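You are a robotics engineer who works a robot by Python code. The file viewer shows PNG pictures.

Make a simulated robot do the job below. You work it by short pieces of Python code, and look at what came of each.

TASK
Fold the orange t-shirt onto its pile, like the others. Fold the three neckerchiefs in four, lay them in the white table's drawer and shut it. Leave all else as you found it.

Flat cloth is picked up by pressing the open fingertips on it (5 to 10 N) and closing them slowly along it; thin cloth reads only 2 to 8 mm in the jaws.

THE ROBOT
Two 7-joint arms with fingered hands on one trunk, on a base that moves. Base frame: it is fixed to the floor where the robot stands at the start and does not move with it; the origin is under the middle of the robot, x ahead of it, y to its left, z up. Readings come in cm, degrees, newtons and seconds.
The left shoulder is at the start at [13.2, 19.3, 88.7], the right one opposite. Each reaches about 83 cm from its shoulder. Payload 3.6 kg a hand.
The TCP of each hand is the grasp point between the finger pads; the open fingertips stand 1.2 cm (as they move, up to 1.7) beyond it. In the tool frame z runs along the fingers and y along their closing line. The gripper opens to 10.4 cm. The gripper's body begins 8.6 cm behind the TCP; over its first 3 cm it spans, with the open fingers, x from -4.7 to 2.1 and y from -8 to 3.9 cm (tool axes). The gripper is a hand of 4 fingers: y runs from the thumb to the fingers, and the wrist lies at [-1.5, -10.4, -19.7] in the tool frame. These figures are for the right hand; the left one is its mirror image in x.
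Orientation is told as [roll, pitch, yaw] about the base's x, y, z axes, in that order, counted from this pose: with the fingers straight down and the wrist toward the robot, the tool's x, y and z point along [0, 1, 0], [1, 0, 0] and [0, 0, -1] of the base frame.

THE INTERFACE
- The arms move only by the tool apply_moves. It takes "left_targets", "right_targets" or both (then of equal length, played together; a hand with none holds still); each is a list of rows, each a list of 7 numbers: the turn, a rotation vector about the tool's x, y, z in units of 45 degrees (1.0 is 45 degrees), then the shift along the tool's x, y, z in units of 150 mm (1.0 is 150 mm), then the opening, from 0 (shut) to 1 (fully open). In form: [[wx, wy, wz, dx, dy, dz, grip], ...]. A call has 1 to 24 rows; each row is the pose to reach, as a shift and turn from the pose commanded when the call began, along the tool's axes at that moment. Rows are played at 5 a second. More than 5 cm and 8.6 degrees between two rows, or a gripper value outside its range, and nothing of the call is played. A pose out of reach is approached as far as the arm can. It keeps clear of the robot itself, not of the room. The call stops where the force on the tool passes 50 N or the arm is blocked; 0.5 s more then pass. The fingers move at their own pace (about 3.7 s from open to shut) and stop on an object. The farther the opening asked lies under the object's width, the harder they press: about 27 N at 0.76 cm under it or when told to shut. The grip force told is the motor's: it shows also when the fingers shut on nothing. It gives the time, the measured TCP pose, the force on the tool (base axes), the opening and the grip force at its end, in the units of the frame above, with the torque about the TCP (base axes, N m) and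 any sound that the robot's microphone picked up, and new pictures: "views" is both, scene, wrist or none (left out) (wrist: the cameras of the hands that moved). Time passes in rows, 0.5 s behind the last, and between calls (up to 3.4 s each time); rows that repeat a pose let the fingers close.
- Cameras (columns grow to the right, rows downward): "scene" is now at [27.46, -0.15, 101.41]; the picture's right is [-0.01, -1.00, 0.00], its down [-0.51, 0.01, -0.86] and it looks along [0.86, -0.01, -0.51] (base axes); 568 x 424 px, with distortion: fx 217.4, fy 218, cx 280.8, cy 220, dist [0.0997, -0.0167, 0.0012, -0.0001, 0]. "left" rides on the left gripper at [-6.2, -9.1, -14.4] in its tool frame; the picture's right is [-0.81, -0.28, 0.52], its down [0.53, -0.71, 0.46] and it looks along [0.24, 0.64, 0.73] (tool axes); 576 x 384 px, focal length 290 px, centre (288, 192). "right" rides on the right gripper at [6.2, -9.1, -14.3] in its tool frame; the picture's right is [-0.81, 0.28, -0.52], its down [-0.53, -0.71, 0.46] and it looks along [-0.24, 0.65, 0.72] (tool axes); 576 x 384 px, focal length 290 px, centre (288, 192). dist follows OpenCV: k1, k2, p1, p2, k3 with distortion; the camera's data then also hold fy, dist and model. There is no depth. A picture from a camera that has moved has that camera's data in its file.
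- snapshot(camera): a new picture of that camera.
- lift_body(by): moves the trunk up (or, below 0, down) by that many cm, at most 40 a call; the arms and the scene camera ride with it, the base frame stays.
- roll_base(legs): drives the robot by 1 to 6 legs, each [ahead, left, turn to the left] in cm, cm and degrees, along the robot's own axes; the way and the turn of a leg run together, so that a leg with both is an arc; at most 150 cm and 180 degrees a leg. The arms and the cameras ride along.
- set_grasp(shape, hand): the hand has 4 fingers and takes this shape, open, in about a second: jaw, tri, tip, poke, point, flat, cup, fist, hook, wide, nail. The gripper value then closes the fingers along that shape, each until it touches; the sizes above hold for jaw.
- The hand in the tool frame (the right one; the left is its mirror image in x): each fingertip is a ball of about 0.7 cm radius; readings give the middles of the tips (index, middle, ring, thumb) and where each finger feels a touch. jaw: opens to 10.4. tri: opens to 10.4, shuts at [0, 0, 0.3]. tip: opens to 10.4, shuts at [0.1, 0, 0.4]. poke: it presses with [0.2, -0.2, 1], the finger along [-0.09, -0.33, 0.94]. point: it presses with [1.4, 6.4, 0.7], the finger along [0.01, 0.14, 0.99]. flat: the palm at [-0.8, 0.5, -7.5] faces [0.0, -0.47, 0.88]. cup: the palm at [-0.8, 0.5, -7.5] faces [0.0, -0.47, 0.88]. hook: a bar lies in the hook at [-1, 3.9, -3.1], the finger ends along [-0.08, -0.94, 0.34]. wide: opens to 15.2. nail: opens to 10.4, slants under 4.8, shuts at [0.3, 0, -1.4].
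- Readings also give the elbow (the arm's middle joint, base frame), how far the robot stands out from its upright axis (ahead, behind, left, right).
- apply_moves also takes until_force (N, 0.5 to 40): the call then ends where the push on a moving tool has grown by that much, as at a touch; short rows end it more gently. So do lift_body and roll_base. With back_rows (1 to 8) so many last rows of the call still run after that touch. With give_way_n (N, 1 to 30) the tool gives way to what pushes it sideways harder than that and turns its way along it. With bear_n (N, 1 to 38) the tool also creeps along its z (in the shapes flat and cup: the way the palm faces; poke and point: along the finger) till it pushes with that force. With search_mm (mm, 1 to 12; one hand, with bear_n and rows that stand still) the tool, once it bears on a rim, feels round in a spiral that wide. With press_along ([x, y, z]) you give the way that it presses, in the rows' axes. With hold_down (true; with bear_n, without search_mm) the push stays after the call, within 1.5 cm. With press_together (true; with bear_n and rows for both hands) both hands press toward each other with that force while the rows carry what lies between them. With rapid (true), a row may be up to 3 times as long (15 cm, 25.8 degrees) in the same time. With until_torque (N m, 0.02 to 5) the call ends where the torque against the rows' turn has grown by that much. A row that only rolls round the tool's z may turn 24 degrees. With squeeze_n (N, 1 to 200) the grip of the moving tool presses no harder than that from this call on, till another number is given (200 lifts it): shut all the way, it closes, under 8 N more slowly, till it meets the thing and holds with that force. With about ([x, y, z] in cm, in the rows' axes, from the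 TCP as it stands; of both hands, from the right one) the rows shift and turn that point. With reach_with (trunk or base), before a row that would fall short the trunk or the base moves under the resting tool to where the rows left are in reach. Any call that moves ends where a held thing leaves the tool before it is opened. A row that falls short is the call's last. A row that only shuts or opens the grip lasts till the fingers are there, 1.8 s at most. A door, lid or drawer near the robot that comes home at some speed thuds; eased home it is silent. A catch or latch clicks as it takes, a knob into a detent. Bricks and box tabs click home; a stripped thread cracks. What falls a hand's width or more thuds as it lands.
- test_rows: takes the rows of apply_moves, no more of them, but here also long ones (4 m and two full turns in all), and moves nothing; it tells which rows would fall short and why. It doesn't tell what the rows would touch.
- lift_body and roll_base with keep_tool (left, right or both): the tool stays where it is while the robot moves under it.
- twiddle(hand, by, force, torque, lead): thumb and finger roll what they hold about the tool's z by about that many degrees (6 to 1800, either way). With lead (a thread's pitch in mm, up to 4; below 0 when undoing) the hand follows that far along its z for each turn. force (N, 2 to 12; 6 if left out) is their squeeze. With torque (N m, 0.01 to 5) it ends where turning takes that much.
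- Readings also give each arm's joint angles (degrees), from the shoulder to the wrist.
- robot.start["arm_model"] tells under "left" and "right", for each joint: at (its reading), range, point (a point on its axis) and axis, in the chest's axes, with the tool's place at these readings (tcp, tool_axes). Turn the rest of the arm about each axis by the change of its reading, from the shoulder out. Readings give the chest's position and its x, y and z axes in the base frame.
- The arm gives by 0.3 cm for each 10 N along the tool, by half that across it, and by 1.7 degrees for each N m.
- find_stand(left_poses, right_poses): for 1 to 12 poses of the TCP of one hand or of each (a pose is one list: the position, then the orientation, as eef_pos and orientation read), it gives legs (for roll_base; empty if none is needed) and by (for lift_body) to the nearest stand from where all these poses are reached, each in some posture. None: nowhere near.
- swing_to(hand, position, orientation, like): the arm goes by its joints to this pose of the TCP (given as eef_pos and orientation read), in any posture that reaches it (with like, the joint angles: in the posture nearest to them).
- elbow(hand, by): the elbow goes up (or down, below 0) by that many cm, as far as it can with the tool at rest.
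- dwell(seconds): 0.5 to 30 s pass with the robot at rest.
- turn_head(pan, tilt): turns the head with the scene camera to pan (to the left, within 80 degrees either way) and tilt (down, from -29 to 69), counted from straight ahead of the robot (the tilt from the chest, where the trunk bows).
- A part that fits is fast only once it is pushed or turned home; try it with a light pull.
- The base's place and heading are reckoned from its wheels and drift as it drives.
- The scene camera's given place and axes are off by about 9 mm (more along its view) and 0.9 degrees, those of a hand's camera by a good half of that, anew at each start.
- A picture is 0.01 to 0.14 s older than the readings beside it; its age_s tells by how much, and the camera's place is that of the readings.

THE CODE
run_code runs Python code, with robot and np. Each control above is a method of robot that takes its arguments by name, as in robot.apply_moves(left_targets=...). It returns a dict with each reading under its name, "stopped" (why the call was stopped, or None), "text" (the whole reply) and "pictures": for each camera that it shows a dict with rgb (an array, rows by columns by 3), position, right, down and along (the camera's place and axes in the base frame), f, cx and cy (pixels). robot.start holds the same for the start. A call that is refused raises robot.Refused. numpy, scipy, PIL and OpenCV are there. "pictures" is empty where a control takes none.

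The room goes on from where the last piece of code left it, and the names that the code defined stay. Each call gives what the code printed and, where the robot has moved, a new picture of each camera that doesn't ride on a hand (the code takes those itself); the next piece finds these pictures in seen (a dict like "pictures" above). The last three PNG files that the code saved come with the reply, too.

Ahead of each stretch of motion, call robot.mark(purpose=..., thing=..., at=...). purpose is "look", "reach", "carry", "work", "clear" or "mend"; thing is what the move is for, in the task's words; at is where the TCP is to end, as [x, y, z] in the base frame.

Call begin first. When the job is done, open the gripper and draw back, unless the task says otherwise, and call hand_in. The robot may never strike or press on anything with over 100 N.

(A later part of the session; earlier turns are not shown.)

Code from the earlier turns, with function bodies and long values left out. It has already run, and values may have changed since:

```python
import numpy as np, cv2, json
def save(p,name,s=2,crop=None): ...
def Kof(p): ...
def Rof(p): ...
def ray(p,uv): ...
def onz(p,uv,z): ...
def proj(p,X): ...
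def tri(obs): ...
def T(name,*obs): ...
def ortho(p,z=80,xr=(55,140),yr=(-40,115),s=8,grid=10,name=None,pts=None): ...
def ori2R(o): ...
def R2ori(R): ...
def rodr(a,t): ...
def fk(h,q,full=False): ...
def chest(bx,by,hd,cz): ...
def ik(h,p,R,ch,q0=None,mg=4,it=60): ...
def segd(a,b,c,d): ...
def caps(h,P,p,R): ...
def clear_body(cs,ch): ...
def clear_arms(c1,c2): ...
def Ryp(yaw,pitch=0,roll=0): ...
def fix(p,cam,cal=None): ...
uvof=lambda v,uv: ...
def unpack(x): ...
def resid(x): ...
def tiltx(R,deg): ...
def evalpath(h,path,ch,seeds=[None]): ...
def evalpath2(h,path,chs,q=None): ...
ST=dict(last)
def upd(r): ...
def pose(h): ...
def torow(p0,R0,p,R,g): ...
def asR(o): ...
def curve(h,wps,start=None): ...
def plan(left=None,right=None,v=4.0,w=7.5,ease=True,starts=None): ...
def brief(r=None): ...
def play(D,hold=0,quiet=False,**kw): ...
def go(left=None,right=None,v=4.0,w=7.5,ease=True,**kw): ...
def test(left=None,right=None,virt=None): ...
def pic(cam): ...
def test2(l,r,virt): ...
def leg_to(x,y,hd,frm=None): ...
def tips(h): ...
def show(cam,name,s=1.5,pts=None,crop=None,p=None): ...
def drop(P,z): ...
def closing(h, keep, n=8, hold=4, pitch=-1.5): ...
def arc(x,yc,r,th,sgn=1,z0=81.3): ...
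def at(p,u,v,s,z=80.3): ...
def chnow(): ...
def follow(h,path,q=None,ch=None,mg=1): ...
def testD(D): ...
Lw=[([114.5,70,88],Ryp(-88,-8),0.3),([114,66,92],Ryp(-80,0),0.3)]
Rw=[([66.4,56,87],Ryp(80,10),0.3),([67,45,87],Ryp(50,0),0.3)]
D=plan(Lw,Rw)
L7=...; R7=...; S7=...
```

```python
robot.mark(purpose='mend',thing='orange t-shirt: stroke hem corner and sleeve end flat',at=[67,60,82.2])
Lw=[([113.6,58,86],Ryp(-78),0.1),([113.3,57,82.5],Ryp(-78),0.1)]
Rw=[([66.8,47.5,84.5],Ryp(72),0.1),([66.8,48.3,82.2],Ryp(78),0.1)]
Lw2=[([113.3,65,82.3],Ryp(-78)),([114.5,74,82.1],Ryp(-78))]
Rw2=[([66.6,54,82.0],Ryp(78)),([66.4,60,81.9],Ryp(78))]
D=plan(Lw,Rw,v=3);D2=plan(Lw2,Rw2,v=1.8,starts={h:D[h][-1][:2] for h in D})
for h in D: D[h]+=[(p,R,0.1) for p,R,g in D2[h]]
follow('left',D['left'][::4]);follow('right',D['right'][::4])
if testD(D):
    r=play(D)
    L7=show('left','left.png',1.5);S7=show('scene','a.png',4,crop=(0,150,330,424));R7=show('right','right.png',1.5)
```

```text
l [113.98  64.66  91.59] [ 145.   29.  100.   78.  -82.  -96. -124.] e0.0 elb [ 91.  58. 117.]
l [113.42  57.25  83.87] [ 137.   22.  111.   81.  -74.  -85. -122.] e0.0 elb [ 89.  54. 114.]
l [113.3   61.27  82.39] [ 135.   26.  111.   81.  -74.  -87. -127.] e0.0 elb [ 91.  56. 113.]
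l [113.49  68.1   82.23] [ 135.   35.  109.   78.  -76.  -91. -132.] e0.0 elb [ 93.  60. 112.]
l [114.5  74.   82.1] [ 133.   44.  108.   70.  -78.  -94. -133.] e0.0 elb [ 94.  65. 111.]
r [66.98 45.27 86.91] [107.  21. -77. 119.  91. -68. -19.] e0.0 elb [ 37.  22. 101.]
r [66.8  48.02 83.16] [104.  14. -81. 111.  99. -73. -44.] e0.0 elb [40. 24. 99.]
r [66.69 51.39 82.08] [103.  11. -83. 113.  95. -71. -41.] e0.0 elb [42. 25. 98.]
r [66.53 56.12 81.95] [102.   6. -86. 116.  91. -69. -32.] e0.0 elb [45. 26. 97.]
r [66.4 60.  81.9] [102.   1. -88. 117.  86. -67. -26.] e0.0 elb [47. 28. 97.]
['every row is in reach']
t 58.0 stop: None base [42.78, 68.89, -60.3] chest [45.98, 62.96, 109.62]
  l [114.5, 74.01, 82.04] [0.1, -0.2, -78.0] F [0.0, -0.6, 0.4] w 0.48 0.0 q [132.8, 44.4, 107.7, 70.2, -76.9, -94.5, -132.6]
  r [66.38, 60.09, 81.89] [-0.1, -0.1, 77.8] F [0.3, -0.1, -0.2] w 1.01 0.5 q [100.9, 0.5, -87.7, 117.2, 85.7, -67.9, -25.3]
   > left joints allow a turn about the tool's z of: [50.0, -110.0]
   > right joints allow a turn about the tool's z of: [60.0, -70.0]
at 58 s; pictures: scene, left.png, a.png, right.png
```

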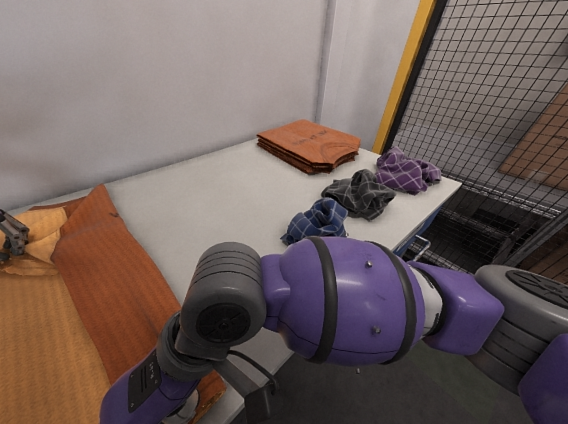

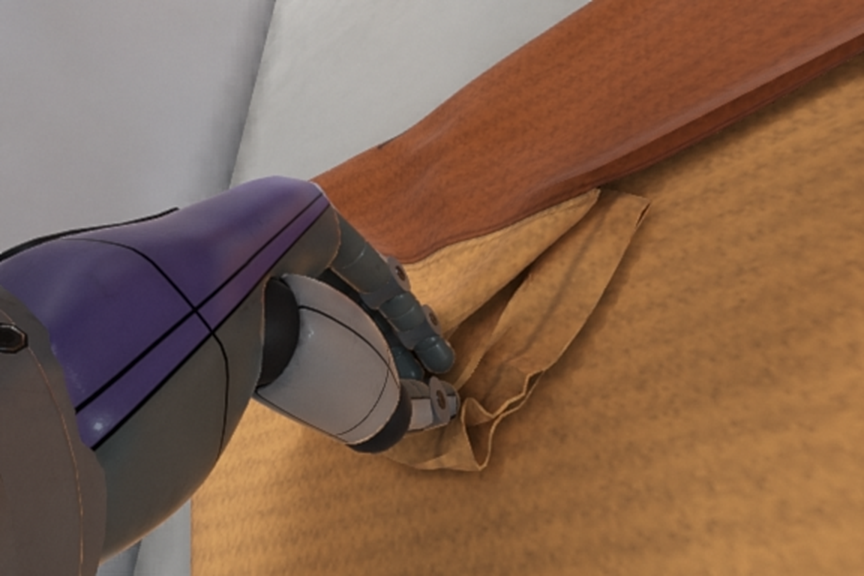

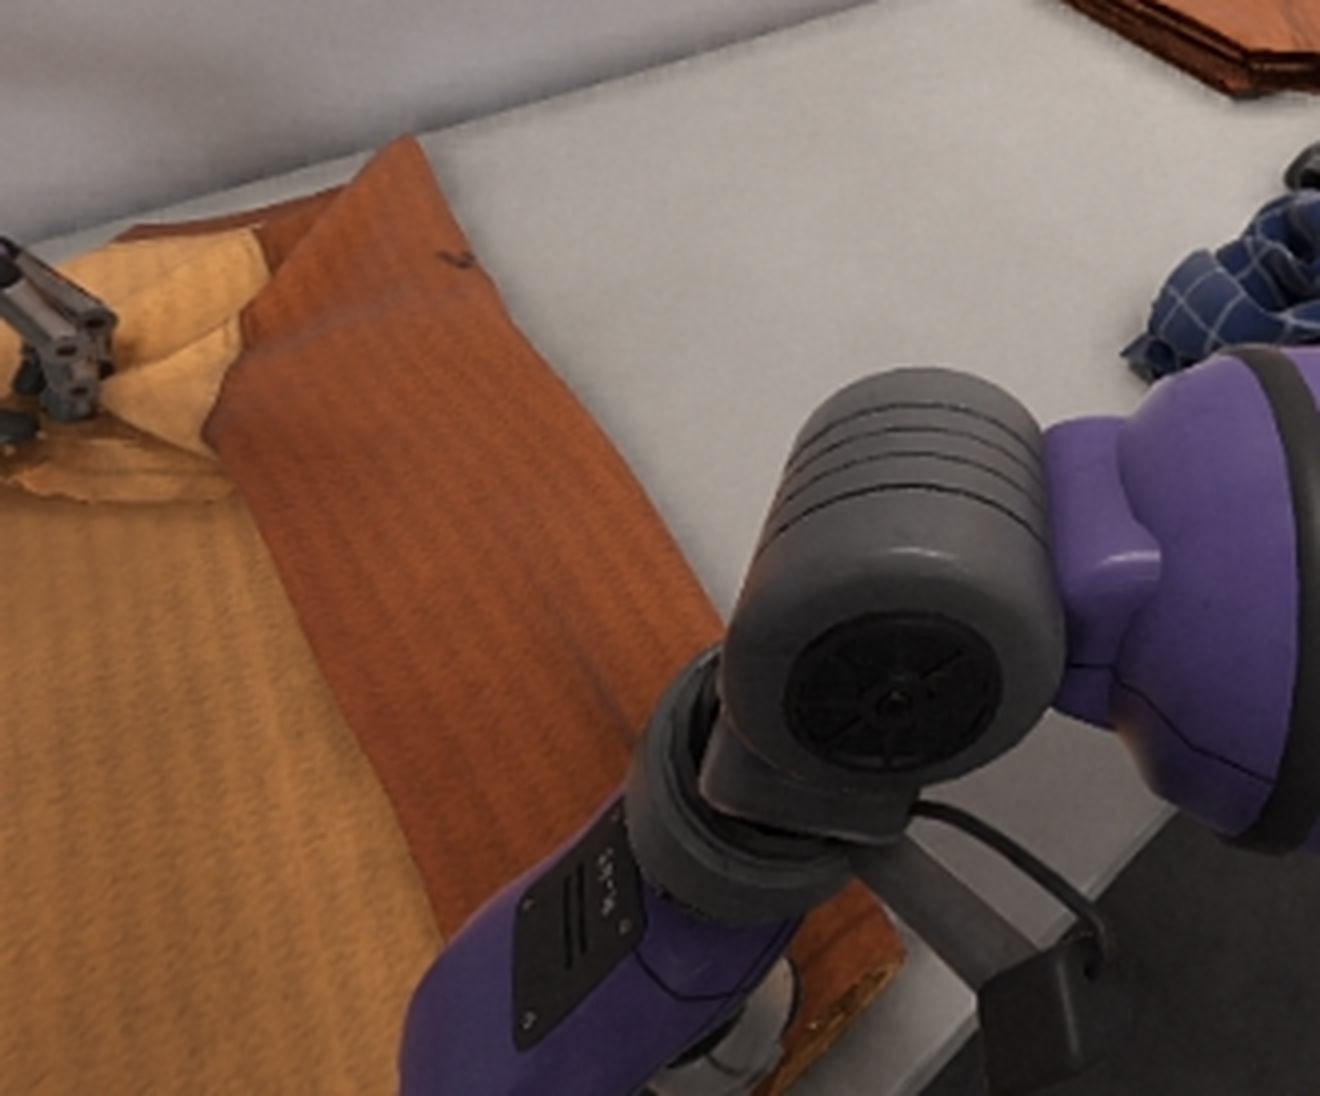

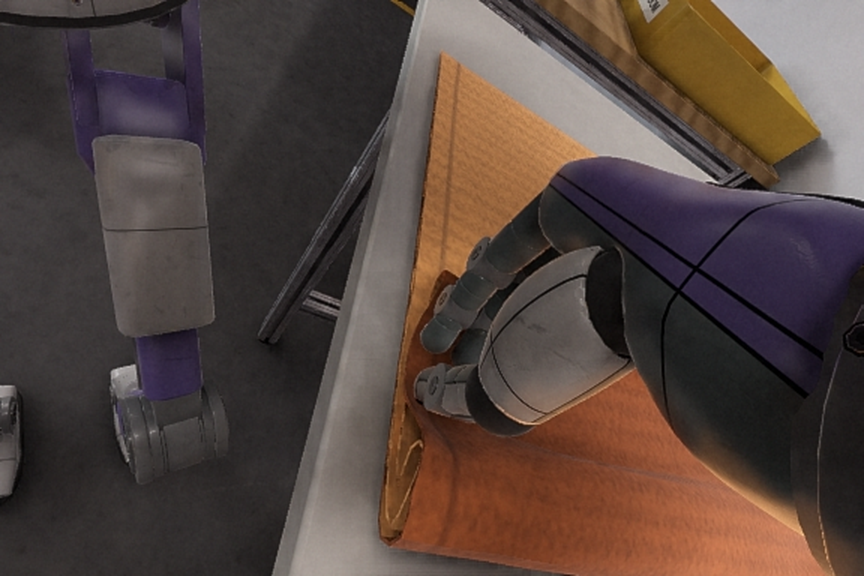

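```python
robot.mark(purpose='clear',thing='orange t-shirt',at=[55,32,97])
Lw=[([114.5,73.5,88],Ryp(-78),0.3),([112,70,98],Ryp(-70),0.5),([108,66,104],Ryp(-60),0.52)]
Rw=[([66.4,59.5,87],Ryp(76),0.3),([63,45,93],Ryp(40),0.5),([54,30,95],Ryp(0),0.52)]
D=plan(Lw,Rw)
follow('left',D['left'][::4])
if testD(D):
    r=play(D)
    r=upd(robot.turn_head(pan=48,tilt=45))
    L7=show('left','left.png',1.5);S7=pic('scene');R7=pic('right');ortho(S7,80.8,xr=(58,138),yr=(30,105),s=12,grid=5,name='b.png');ortho(R7,80.8,xr=(58,138),yr=(30,105),s=12,grid=5,name='c.png')
```

```text
l [114.5   73.89  83.98] [ 135.   43.  105.   71.  -78.  -96. -132.] e0.0 elb [ 94.  65. 112.]
l [113.31  71.55  94.78] [ 146.   34.   90.   80.  -81. -102. -124.] e0.0 elb [ 92.  61. 118.]
l [110.71  68.56 100.68] [ 150.   23.   83.   90.  -82. -104. -117.] e0.0 elb [ 89.  57. 121.]
l [108.  66. 104.] [ 152.   14.   79.   99.  -83. -104. -111.] e0.0 elb [ 85.  54. 123.]
['every row is in reach']
t 61.3 stop: None base [42.78, 68.89, -60.3] chest [45.99, 62.99, 109.7]
  l [108.02, 65.91, 103.97] [-0.1, 0.3, -59.9] F [0.4, 0.1, 0.2] w 5.32 0.0 q [151.2, 13.8, 79.4, 98.6, -83.0, -103.6, -110.5]
  r [54.11, 29.93, 95.08] [-0.2, 0.0, 0.0] F [0.1, 0.1, -0.2] w 5.33 0.0 q [109.0, 59.6, -59.1, 136.3, 88.3, -72.3, 15.7]
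   > left joints allow a turn about the tool's z of: [80.0, -210.0]
   > right joints allow a turn about the tool's z of: [20.0, -200.0]
at 63 s; pictures: scene, left.png, b.png, c.png
```

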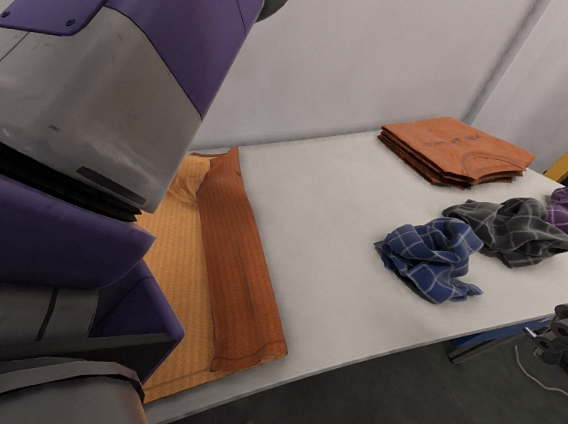

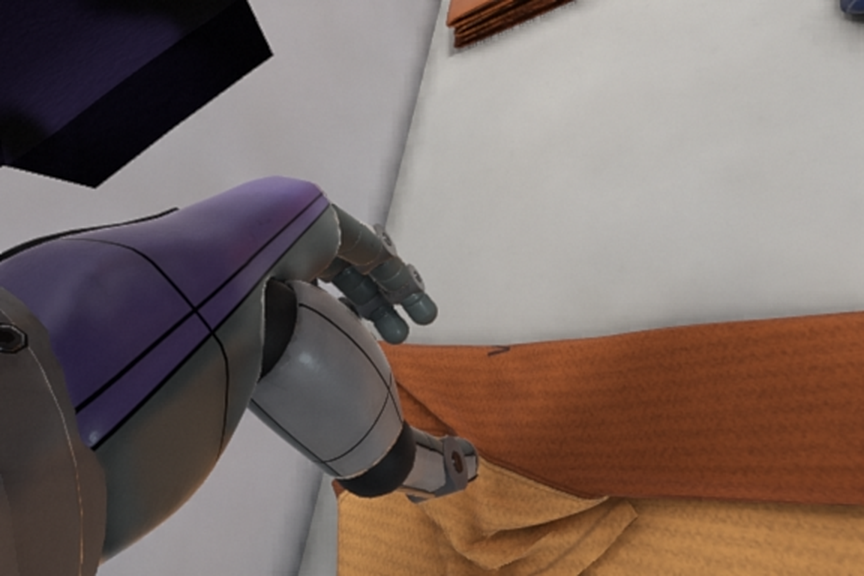

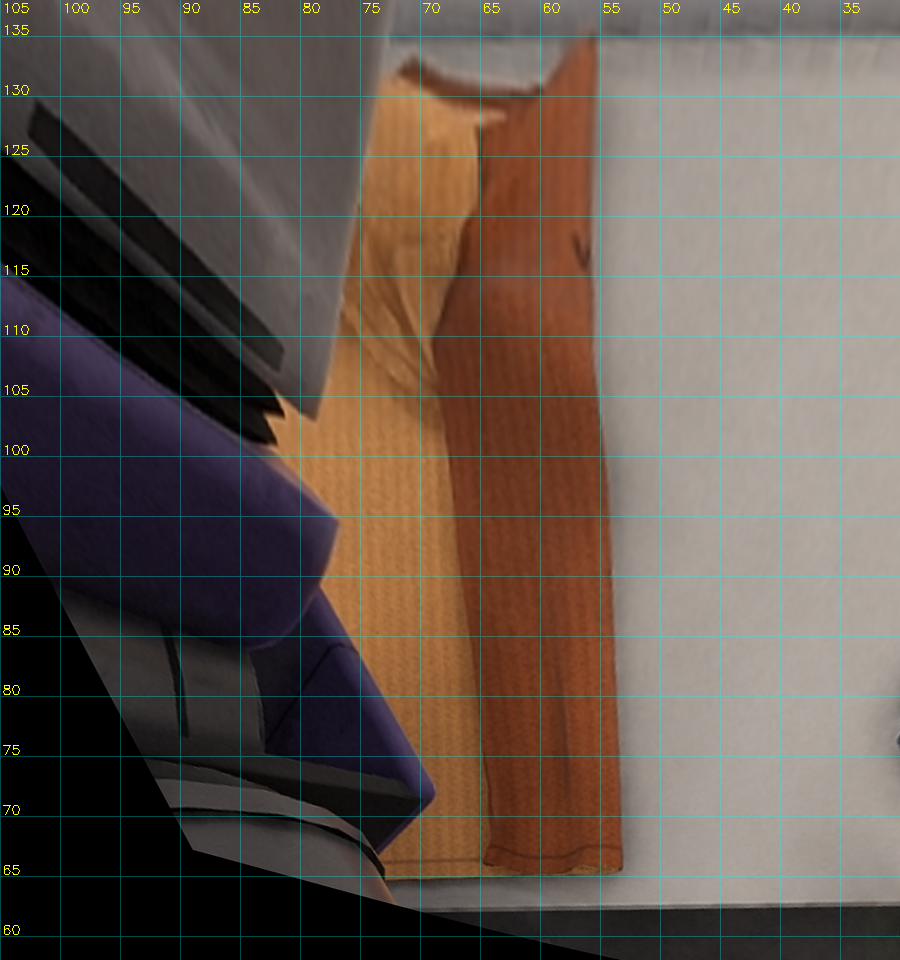

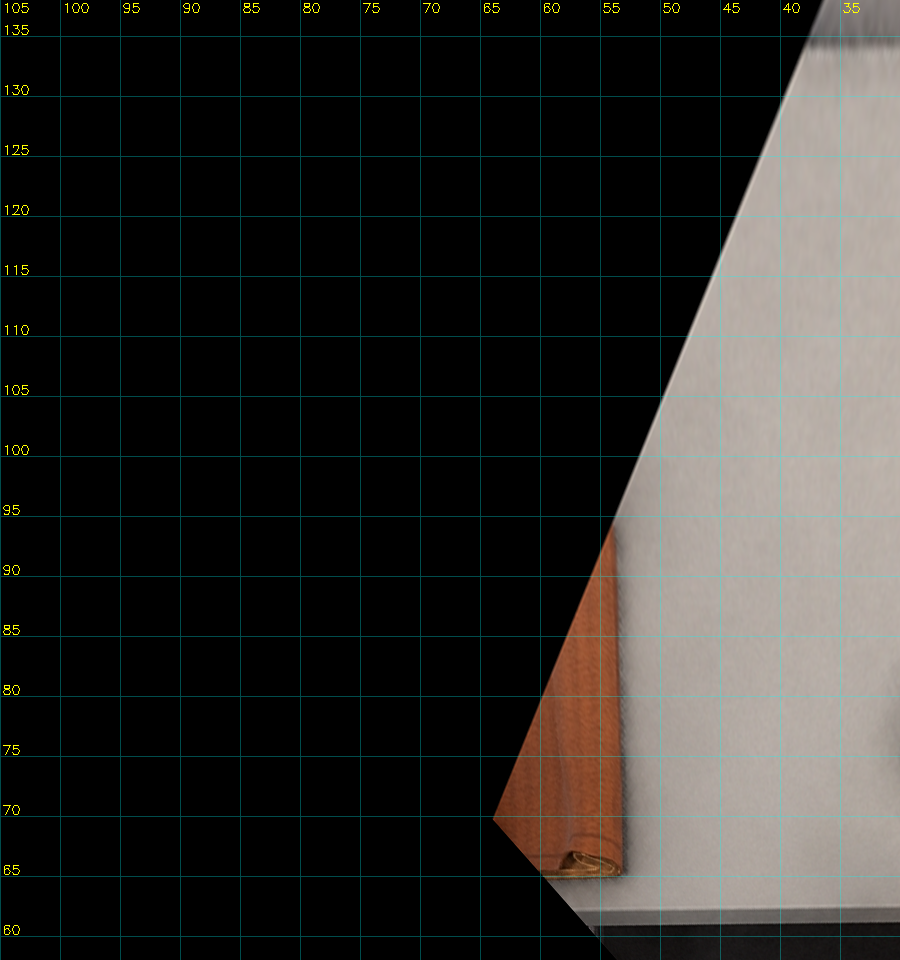

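```python
def loc2w(l,b=None):
    b=b if b is not None else ST['robot x, y, heading'];return rodr([0,0,1],np.radians(b[2]))@np.array(l,float)+np.array([b[0],b[1],0])
def jpath(h,q1,n=7):
    c,Rc=chnow();q0=np.array(ST[h+'_joint angles'])
    for s in np.linspace(0,1,n):
        p,R,P,A=fk(h,q0+(q1-q0)*s,True);print('tcp',(c+Rc@p).round(0),'elb',(c+Rc@P[3]).round(0),'wr',(c+Rc@P[5]).round(0))
pn=loc2w([52,27,102]);q1,e,P=ik('left',pn,Ryp(-60,-10),chnow(),[95,46,-23,115,56,-112,37]);print(pn,q1,e);jpath('left',q1)
```

```text
[ 92.   37.1 102. ] [  84.88   53.36  -15.82  124.41   53.97 -102.69   37.16] 6.482379187222437e-05
tcp [108.  66. 104.] elb [ 85.  54. 123.] wr [104.  76. 124.]
tcp [113.  72. 109.] elb [ 88.  54. 118.] wr [100.  79. 127.]
tcp [115.  74. 119.] elb [ 91.  56. 113.] wr [ 96.  78. 131.]
tcp [114.  68. 128.] elb [ 92.  58. 109.] wr [ 93.  73. 134.]
tcp [110.  54. 130.] elb [ 93.  61. 105.] wr [ 90.  65. 133.]
tcp [102.  41. 120.] elb [ 93.  65. 101.] wr [ 88.  56. 128.]
tcp [ 92.  37. 102.] elb [93. 69. 99.] wr [ 86.  50. 120.]
at 63 s; pictures: none, as the robot has not moved
```

```python
robot.mark(purpose='reach',thing='orange t-shirt: its left side',at=list(pn))
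r=upd(robot.swing_to(hand='left',position=list(pn),orientation=[0,-10,-60],like=list(q1)));brief(r)
r=upd(robot.roll_base(legs=[leg_to(38,62,0)]));brief(r)
r=upd(robot.turn_head(pan=0,tilt=48))
S7=pic('scene');L7=pic('left');R7=pic('right');ortho(S7,80.8,xr=(58,138),yr=(30,110),s=12,grid=5,name='b.png');save(L7,'left.png',1.5);save(R7,'right.png',1.5)
```

```text
t 66.8 stop: None base [42.78, 68.89, -60.3] chest [45.95, 63.0, 109.83]
  l [91.97, 37.13, 102.0] [-0.2, -9.9, -60.1] F [-0.2, 0.1, 0.4] w 5.33 0.1 q [96.6, 66.5, -35.1, 124.4, 61.9, -89.4, 45.2]
  r [54.12, 29.94, 95.09] [-0.3, 0.1, 0.1] F [0.2, 0.0, 0.5] w 5.33 0.0 q [108.8, 59.5, -59.3, 136.3, 88.1, -72.2, 15.6]
t 69.9 stop: None base [37.8, 61.96, -0.3] chest [44.61, 61.76, 109.82]
  l [90.17, 88.47, 102.0] [-0.1, -10.0, -0.5] F [-0.2, -0.2, 0.5] w 5.33 0.1 q [96.6, 66.5, -35.0, 124.4, 61.9, -89.3, 45.1]
  r [77.27, 52.14, 95.09] [-0.3, 0.1, 59.8] F [0.2, 0.3, -0.3] w 5.33 0.0 q [108.8, 59.5, -59.3, 136.3, 88.1, -72.2, 15.6]
at 71 s; pictures: scene, b.png, left.png, right.png
```

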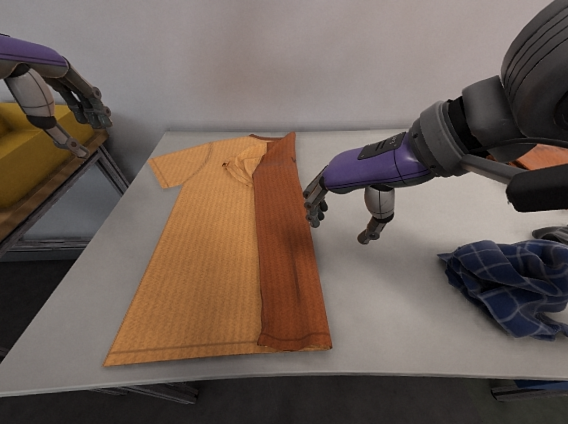

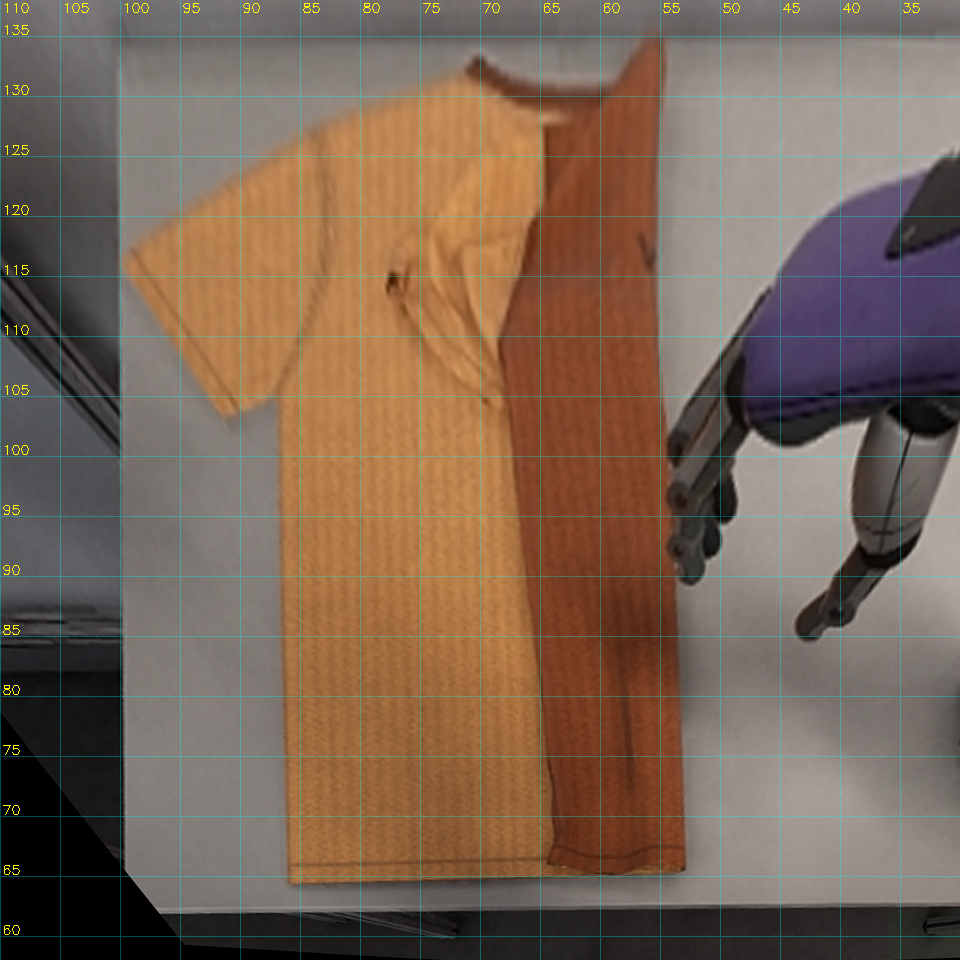

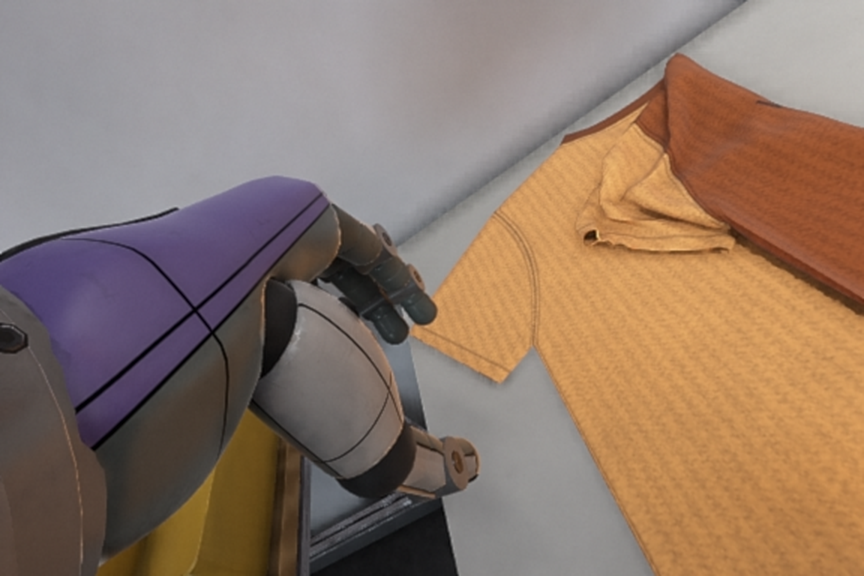

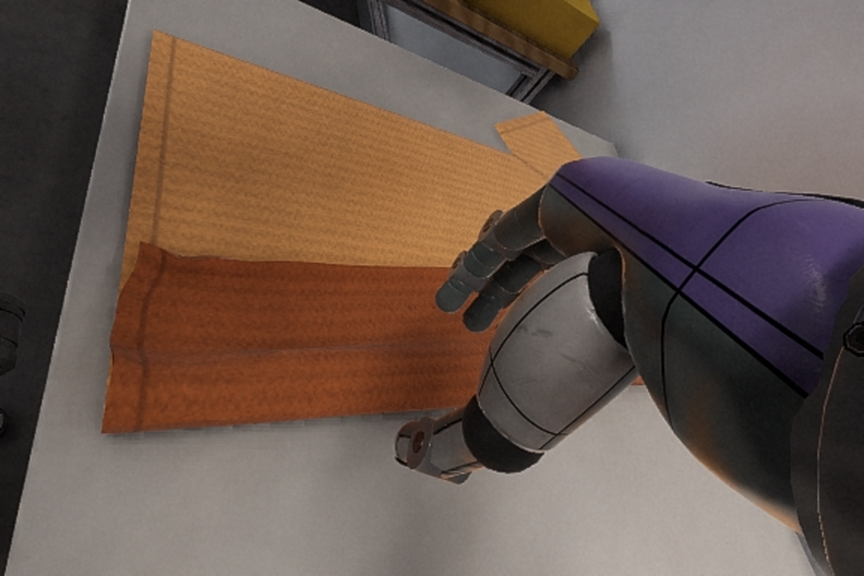

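```python
show('left','left.png',7,crop=(370,30,510,190),p=L7);show('scene','a.png',10,crop=(205,125,305,200),p=S7);show('scene','b.png',10,crop=(245,315,345,365),p=S7)
T('sleeve curl',(L7,591,236,1.5),(S7,224.5,164.5,1));T('sleeve low',(L7,733,247,1.5),(S7,251,187,1))
T('flap hem corner',(R7,141,241,1.5),(S7,256.5,345,1));T('crease hem',(R7,102,433,1.5),(S7,332,348,1));T('shoulder',(L7,676,54,1.5),(S7,294,131,1))
```

```text
sleeve curl [113.28  76.73  81.49] [0.03 0.03]
sleeve low [104.29  68.39  80.36] [0.02 0.02]
flap hem corner [65.83 64.39 81.44] [0. 0.]
crease hem [65.43 52.92 80.95] [0.02 0.02]
shoulder [132.27  55.11  82.14] [0.06 0.06]
at 71 s; pictures: left.png, a.png, b.png
```

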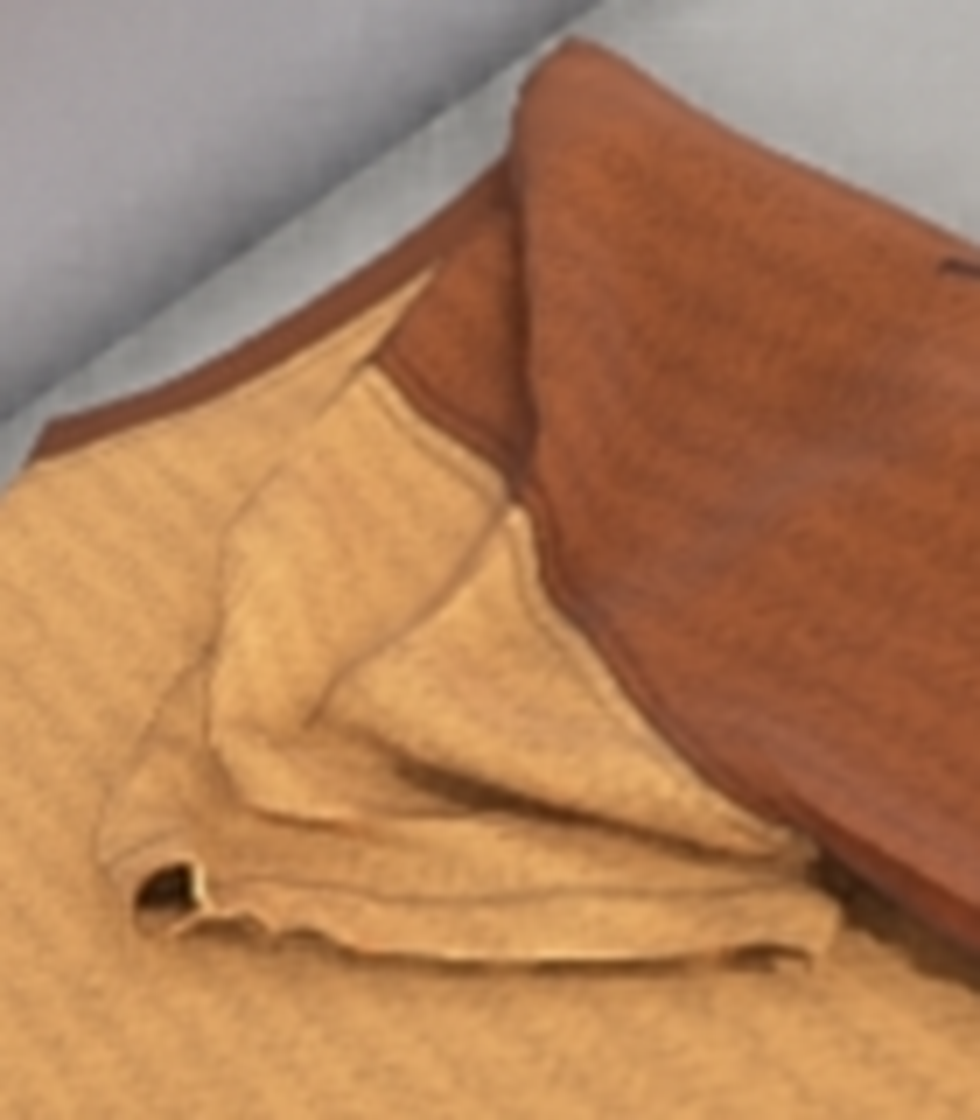

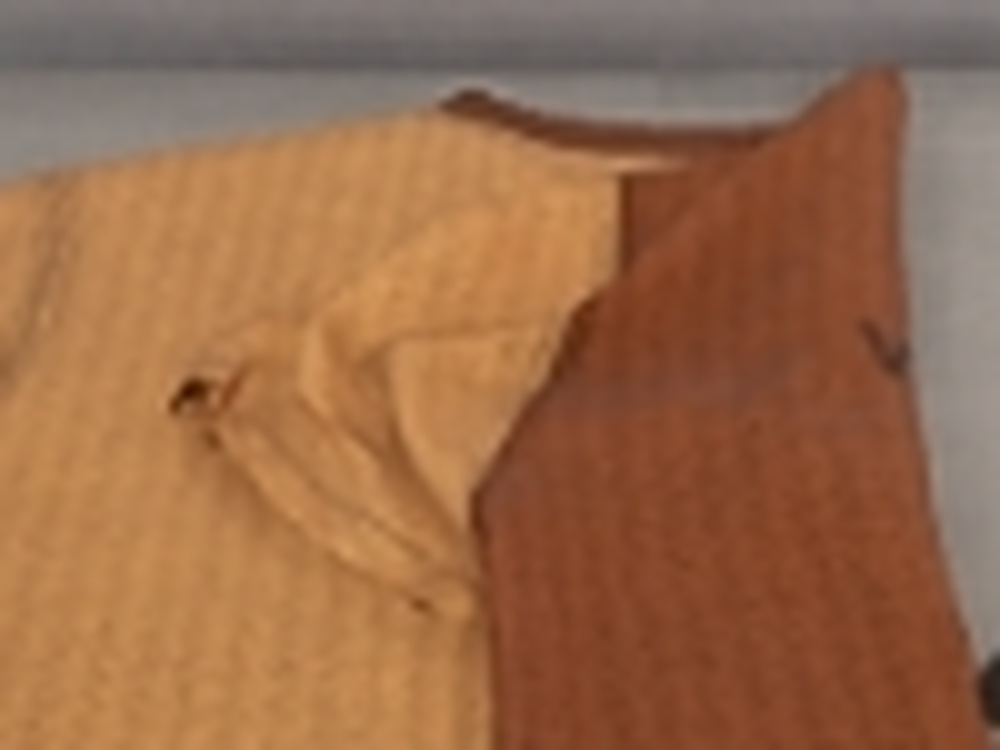

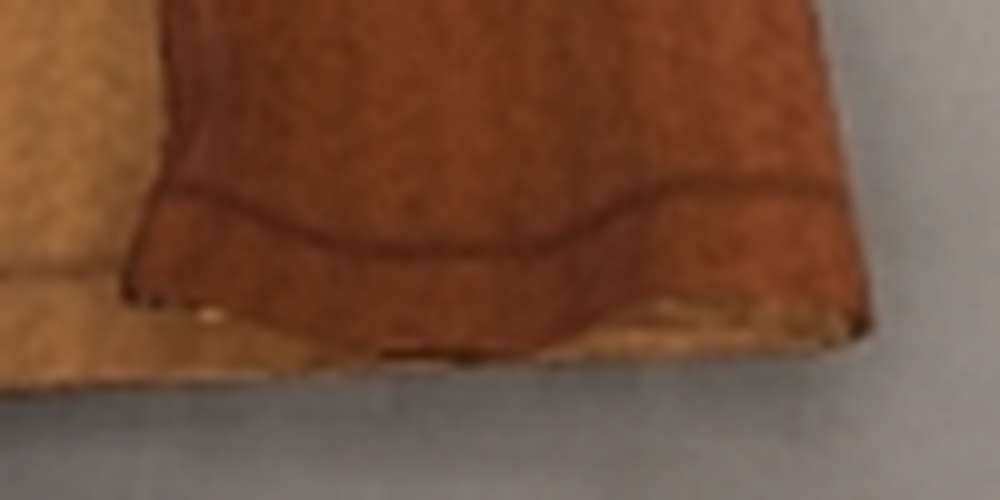

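```python
qn=np.array([96.6,66.5,-35,124.4,61.9,-89.3,45.1]);qr=np.array(ST['right_joint angles'])
for b in [(42.5,79,-60),(41,79,-60)]:
  ch=chest(*b,109.8)
  for yaw in [-90,-70,20,60]:
    print(b,'yaw',yaw)
    follow('left',[([105,60,95],Ryp(-50)),([113,76.7,88],Ryp(yaw*.7)),([113.3,76.7,82],Ryp(yaw)),([114,56,108],Ryp(yaw)),([115,49,102],Ryp(yaw)),([115,71,83],Ryp(yaw))],qn,ch)
  break
follow('right',[([66.5,64,88],tiltx(Ryp(80),-20)),([66.5,64.5,82],tiltx(Ryp(88),-35)),([66.5,54,97],tiltx(Ryp(88),-10)),([66.5,48,91],tiltx(Ryp(88),-5)),([66.5,58,82.5],tiltx(Ryp(88),-35))],qr,ch);
```

```text
(42.5, 79, -60) yaw -90
l [105  60  95] [ 76.  96. -35. 112.  78. -63.  32.] e0.0 elb [ 91.  96. 112.]
l [113.   76.7  88. ] [ 88. 111. -72.  90. 123. -43. -35.] e0.0 elb [ 86. 102. 114.]
l [113.3  76.7  82. ] [ 97.  99. -84.  71. 139. -58. -76.] e0.0 elb [ 90.  99. 110.]
l [114  56 108] [ 129.   59.  -46.   47.   83. -100.  -42.] e0.0 elb [ 94.  79. 112.]
l [115  49 102] [125.  50. -48.  36.  81. -90. -46.] e0.0 elb [ 94.  74. 111.]
l [115  71  83] [ 67.  92. -49.  66. 132. -60. -69.] e0.0 elb [ 92.  95. 109.]
(42.5, 79, -60) yaw -70
l [105  60  95] [ 76.  96. -35. 112.  78. -63.  32.] e0.0 elb [ 91.  96. 112.]
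l [113.   76.7  88. ] [ 82. 115. -69.  97. 110. -34.  -9.] e0.0 elb [ 85. 102. 116.]
l [113.3  76.7  82. ] [ 95. 105. -85.  84. 130. -41. -51.] e0.0 elb [ 88. 101. 112.]
l [114  56 108] [118.  62. -34.  63.  72. -97. -17.] e0.0 elb [ 95.  81. 110.]
l [115  49 102] [114.  55. -37.  56.  68. -87. -18.] e0.0 elb [ 94.  77. 108.]
l [115  71  83] [ 60. 100. -51.  80. 132. -39. -47.] e0.0 elb [ 90.  97. 112.]
(42.5, 79, -60) yaw 20
l [105  60  95] [ 76.  96. -35. 112.  78. -63.  32.] e0.0 elb [ 91.  96. 112.]
l [113.   76.7  88. ] [ 70. 109. -52. 109.  61. -69.  92.] e0.0 elb [ 88.  99. 116.]
l [113.3  76.7  82. ] [ 67. 102. -56. 106.  54. -69. 102.] e0.0 elb [ 90.  98. 113.]
l [114  56 108] [ 141.   57.  -81.   70.   51. -113.   77.] e0.0 elb [ 94.  78. 115.]
l [115  49 102] [ 134.   47.  -83.   58.   50. -104.   80.] e0.0 elb [ 93.  72. 113.]
l [115  71  83] [112.  90. -89.  99.  51. -81.  96.] e0.0 elb [ 92.  94. 108.]
(42.5, 79, -60) yaw 60
l [105  60  95] [ 76.  96. -35. 112.  78. -63.  32.] e0.0 elb [ 91.  96. 112.]
l [113.   76.7  88. ] [ 69.  96. -42. 102.  59. -96. 111.] e0.0 elb [ 91.  96. 111.]
l [113.3  76.7  82. ] [  67.   85.  -42.   92.   55. -103.  124.] e0.0 elb [ 92.  93. 106.]
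l [114  56 108] [ 155.   37. -125.   38.   81. -114.  105.] e0.0 elb [ 90.  70. 121.]
l [115  49 102] [ 139.   21. -124.    9.   83. -105.   97.] e1.2 elb [ 86.  60. 115.]
l [115  71  83] [ 116.   38. -120.    3.   87.  -96.   87.] e7.3 elb [ 91.  68. 104.]
r [66.5 64.  88. ] [115.  -3. -82. 117.  90. -84. -21.] e0.0 elb [ 49.  38. 105.]
r [66.5 64.5 82. ] [116. -14. -95. 113.  82. -87. -22.] e0.0 elb [ 54.  42. 105.]
r [66.5 54.  97. ] [120.   9. -69. 104. 113. -93. -49.] e0.0 elb [ 44.  34. 108.]
r [66.5 48.  91. ] [112.  15. -71.  97. 110. -94. -64.] e0.0 elb [ 41.  33. 103.]
r [66.5 58.  82.5] [115.  -4. -92. 113.  82. -89. -31.] e0.0 elb [ 50.  38. 104.]
at 71 s; pictures: none, as the robot has not moved
```

```python
robot.mark(purpose='mend',thing='orange t-shirt: take the right flap again to pull out the pleat',at=[113.5,76.7,82])
r=upd(robot.roll_base(legs=[leg_to(42.5,79,-60)]));brief(r)
upd(robot.turn_head(pan=30,tilt=45))
S7=pic('scene');ortho(S7,81.2,xr=(58,138),yr=(30,110),s=10,grid=5,name='b.png')
Lw=[([106,66,96],Ryp(-68),0.45),([113.8,77,87],Ryp(-80),0.4)]
Rw=[([62,54,93],tiltx(Ryp(45),-5),0.4),([66.8,66,86.5],tiltx(Ryp(85),-28),0.3)]
D=plan(Lw,Rw)
if testD(D):
    r=play(D);L7=show('left','left.png',1.5,drop(tips('left'),81.3));R7=show('right','right.png',1.5,drop(tips('right'),81.3))
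```

```text
t 74.6 stop: None base [42.44, 79.05, -60.0] chest [46.12, 73.1, 109.82]
  l [92.27, 47.44, 102.0] [-0.1, -10.0, -59.9] F [-0.2, 0.2, 0.4] w 5.33 0.0 q [96.6, 66.5, -35.0, 124.4, 61.9, -89.3, 45.1]
  r [54.42, 40.09, 95.07] [-0.2, 0.1, 0.4] F [0.5, 0.0, 0.0] w 5.33 0.1 q [108.8, 59.5, -59.3, 136.3, 88.1, -72.2, 15.6]
['every row is in reach']
t 79.2 stop: None base [42.45, 79.06, -60.0] chest [46.12, 73.18, 110.07]
  l [113.83, 76.91, 87.01] [0.2, -0.1, -79.8] F [0.0, -0.1, 0.4] w 4.19 0.1 q [93.2, 105.2, -75.1, 78.5, 132.8, -54.8, -60.3]
  r [66.84, 65.99, 86.52] [-2.7, 27.8, 84.1] F [0.6, -0.3, 0.4] w 3.18 0.0 q [123.2, -11.6, -90.2, 114.7, 90.7, -80.4, -19.3]
   > left joints allow a turn about the tool's z of: [70.0, -40.0]
   > right joints allow a turn about the tool's z of: [40.0, -40.0]
at 79 s; pictures: scene, b.png, left.png, right.png
```

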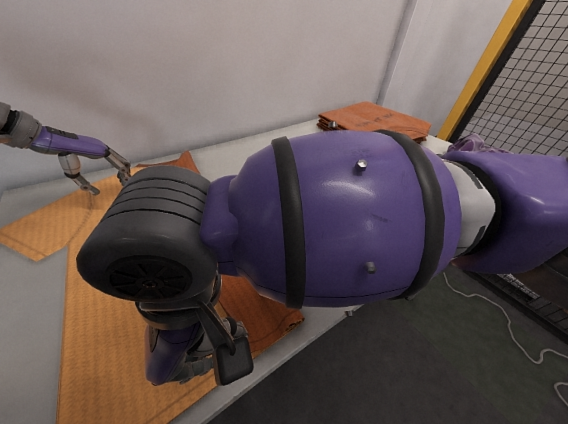

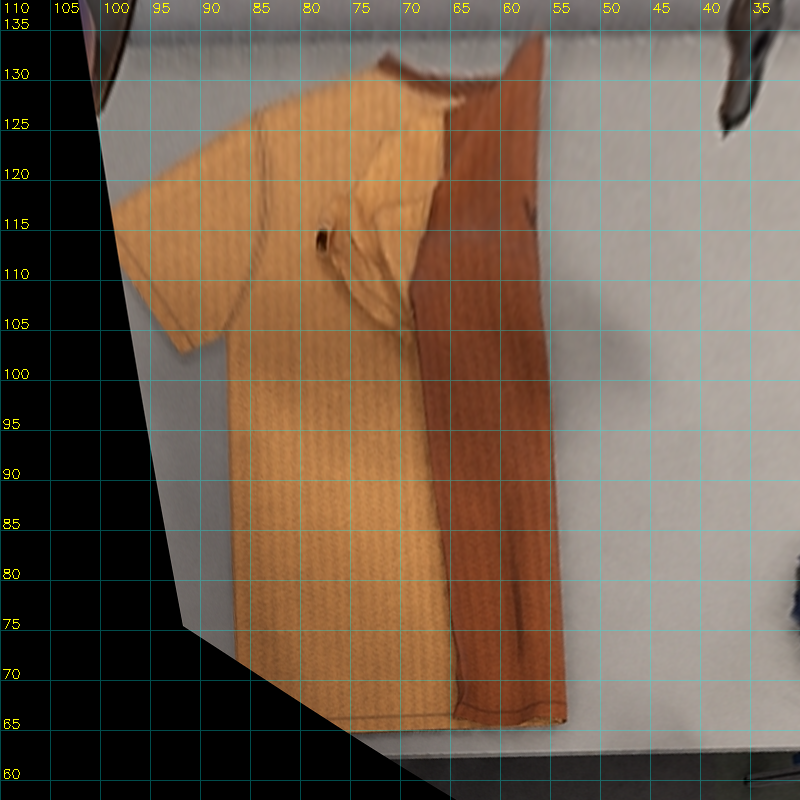

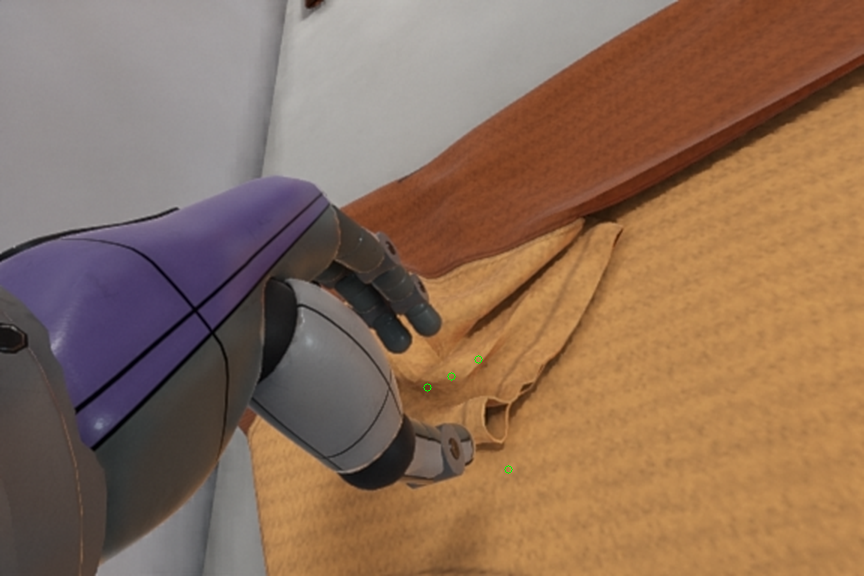

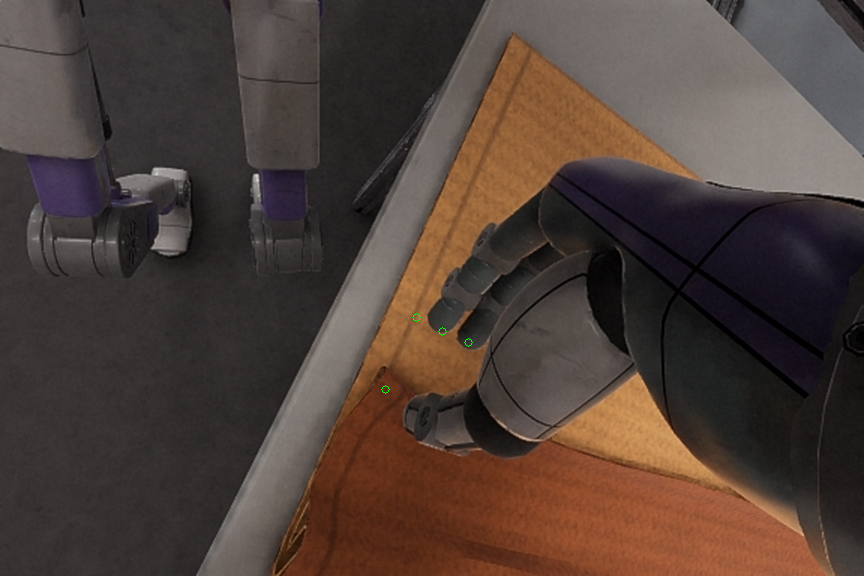

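```python
show('left','left.png',8,crop=(270,220,380,320),p=L7);show('right','right.png',8,crop=(210,210,320,310),p=R7)
print('curl top',at(L7,486,398,1.5,81.9),at(L7,497,446,1.5,80.5),at(L7,507,403,1.5,81.3));print('corner',at(R7,384,368,1.5,81.4),at(R7,405,390,1.5,81.4),at(R7,560,447,1.5,81.2))
print(tips('left'),tips('right'))
```

```text
curl top [113.45  76.48  81.9 ] [113.94  78.45  80.5 ] [112.65  76.82  81.3 ]
corner [66.05 64.64 81.4 ] [67.59 64.09 81.4 ] [78.14 64.91 81.2 ]
[[113.68  73.99  86.56]
 [115.43  74.4   86.68]
 [117.07  74.52  87.03]
 [113.35  79.78  86.68]] [[66.45 67.77 85.07]
 [68.11 67.71 85.12]
 [69.77 67.85 85.52]
 [66.65 63.71 87.43]]
at 79 s; pictures: left.png, right.png
```

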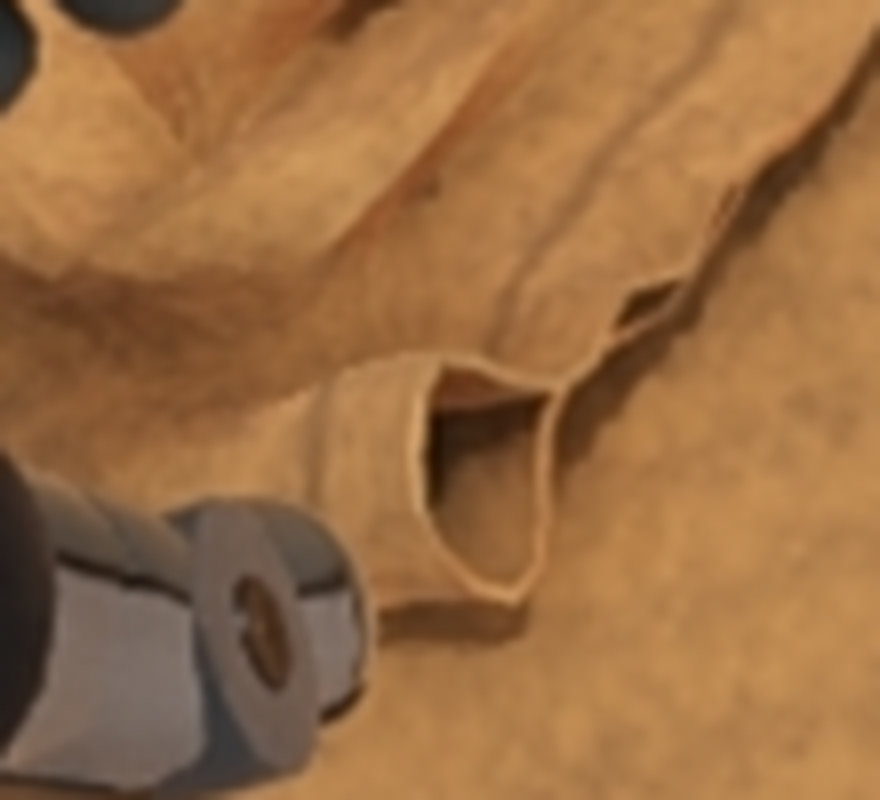

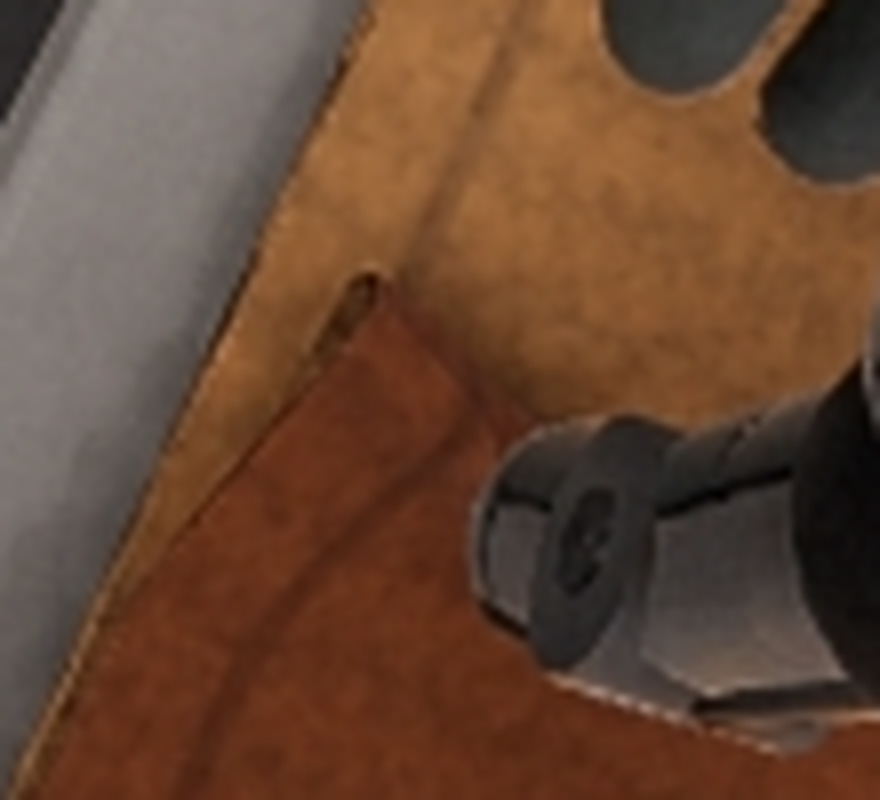

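```python
RL=Ryp(-88,-5);RR=tiltx(Ryp(88),-40)
Lw=[([115.0,77.3,84],RL,0.3),([115.0,77.3,81.9],RL,0.3),([115.0,77.3,81.8],RL,0.3)]
Rw=[([67.4,65.2,84.3],tiltx(Ryp(88),-37),0.3),([67.4,64.4,83.05],RR,0.3),([67.4,62.1,83.0],RR,0.3)]
D=plan(Lw,Rw,v=1.2,w=4);follow('right',D['right'][::3]);follow('left',D['left'][::3])
if testD(D):
    r=play(D);print(tips('left'),tips('right'))
    L7=show('left','left.png',5,crop=(220,170,400,320));R7=show('right','right.png',5,crop=(210,170,390,320))
```

```text
r [66.98 65.9  86.14] [124. -13. -91. 114.  90. -81. -19.] e0.0 elb [ 54.  41. 109.]
r [67.4  65.05 83.94] [125. -18. -96. 111.  88. -83. -20.] e0.0 elb [ 55.  43. 109.]
r [67.4  62.66 83.  ] [125. -16. -99. 111.  86. -83. -21.] e0.0 elb [ 55.  42. 110.]
l [114.12  77.01  86.55] [ 94. 104. -77.  77. 135. -55. -64.] e0.0 elb [ 88. 100. 112.]
l [115.    77.3   83.42] [ 97.  99. -85.  66. 147. -59. -82.] e0.0 elb [ 90.  99. 110.]
l [115.   77.3  81.8] [ 97.  98. -88.  65. 149. -58. -85.] e0.0 elb [ 90.  98. 110.]
['every row is in reach']
t 81.2 stop: None base [42.45, 79.07, -60.0] chest [46.15, 73.14, 109.77]
  l [114.95, 77.38, 81.79] [-0.3, -5.0, -88.2] F [-0.3, 0.0, 0.6] w 3.11 0.2 q [95.8, 98.4, -86.6, 64.9, 149.3, -58.4, -84.4]
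  r [67.39, 62.13, 83.06] [-1.6, 39.8, 87.6] F [0.9, 0.0, -0.4] w 3.18 0.0 q [115.6, -13.7, -93.1, 111.4, 80.2, -93.7, -23.5]
   > left joints allow a turn about the tool's z of: [40.0, -50.0]
   > right joints allow a turn about the tool's z of: [70.0, -40.0]
[[114.43  75.06  81.62]
 [116.11  75.17  81.6 ]
 [117.82  75.15  81.94]
 [114.9   79.75  81.2 ]] [[66.87 63.55 81.29]
 [68.53 63.58 81.29]
 [70.19 63.88 81.59]
 [67.34 60.08 84.42]]
at 81 s; pictures: scene, left.png, right.png
```

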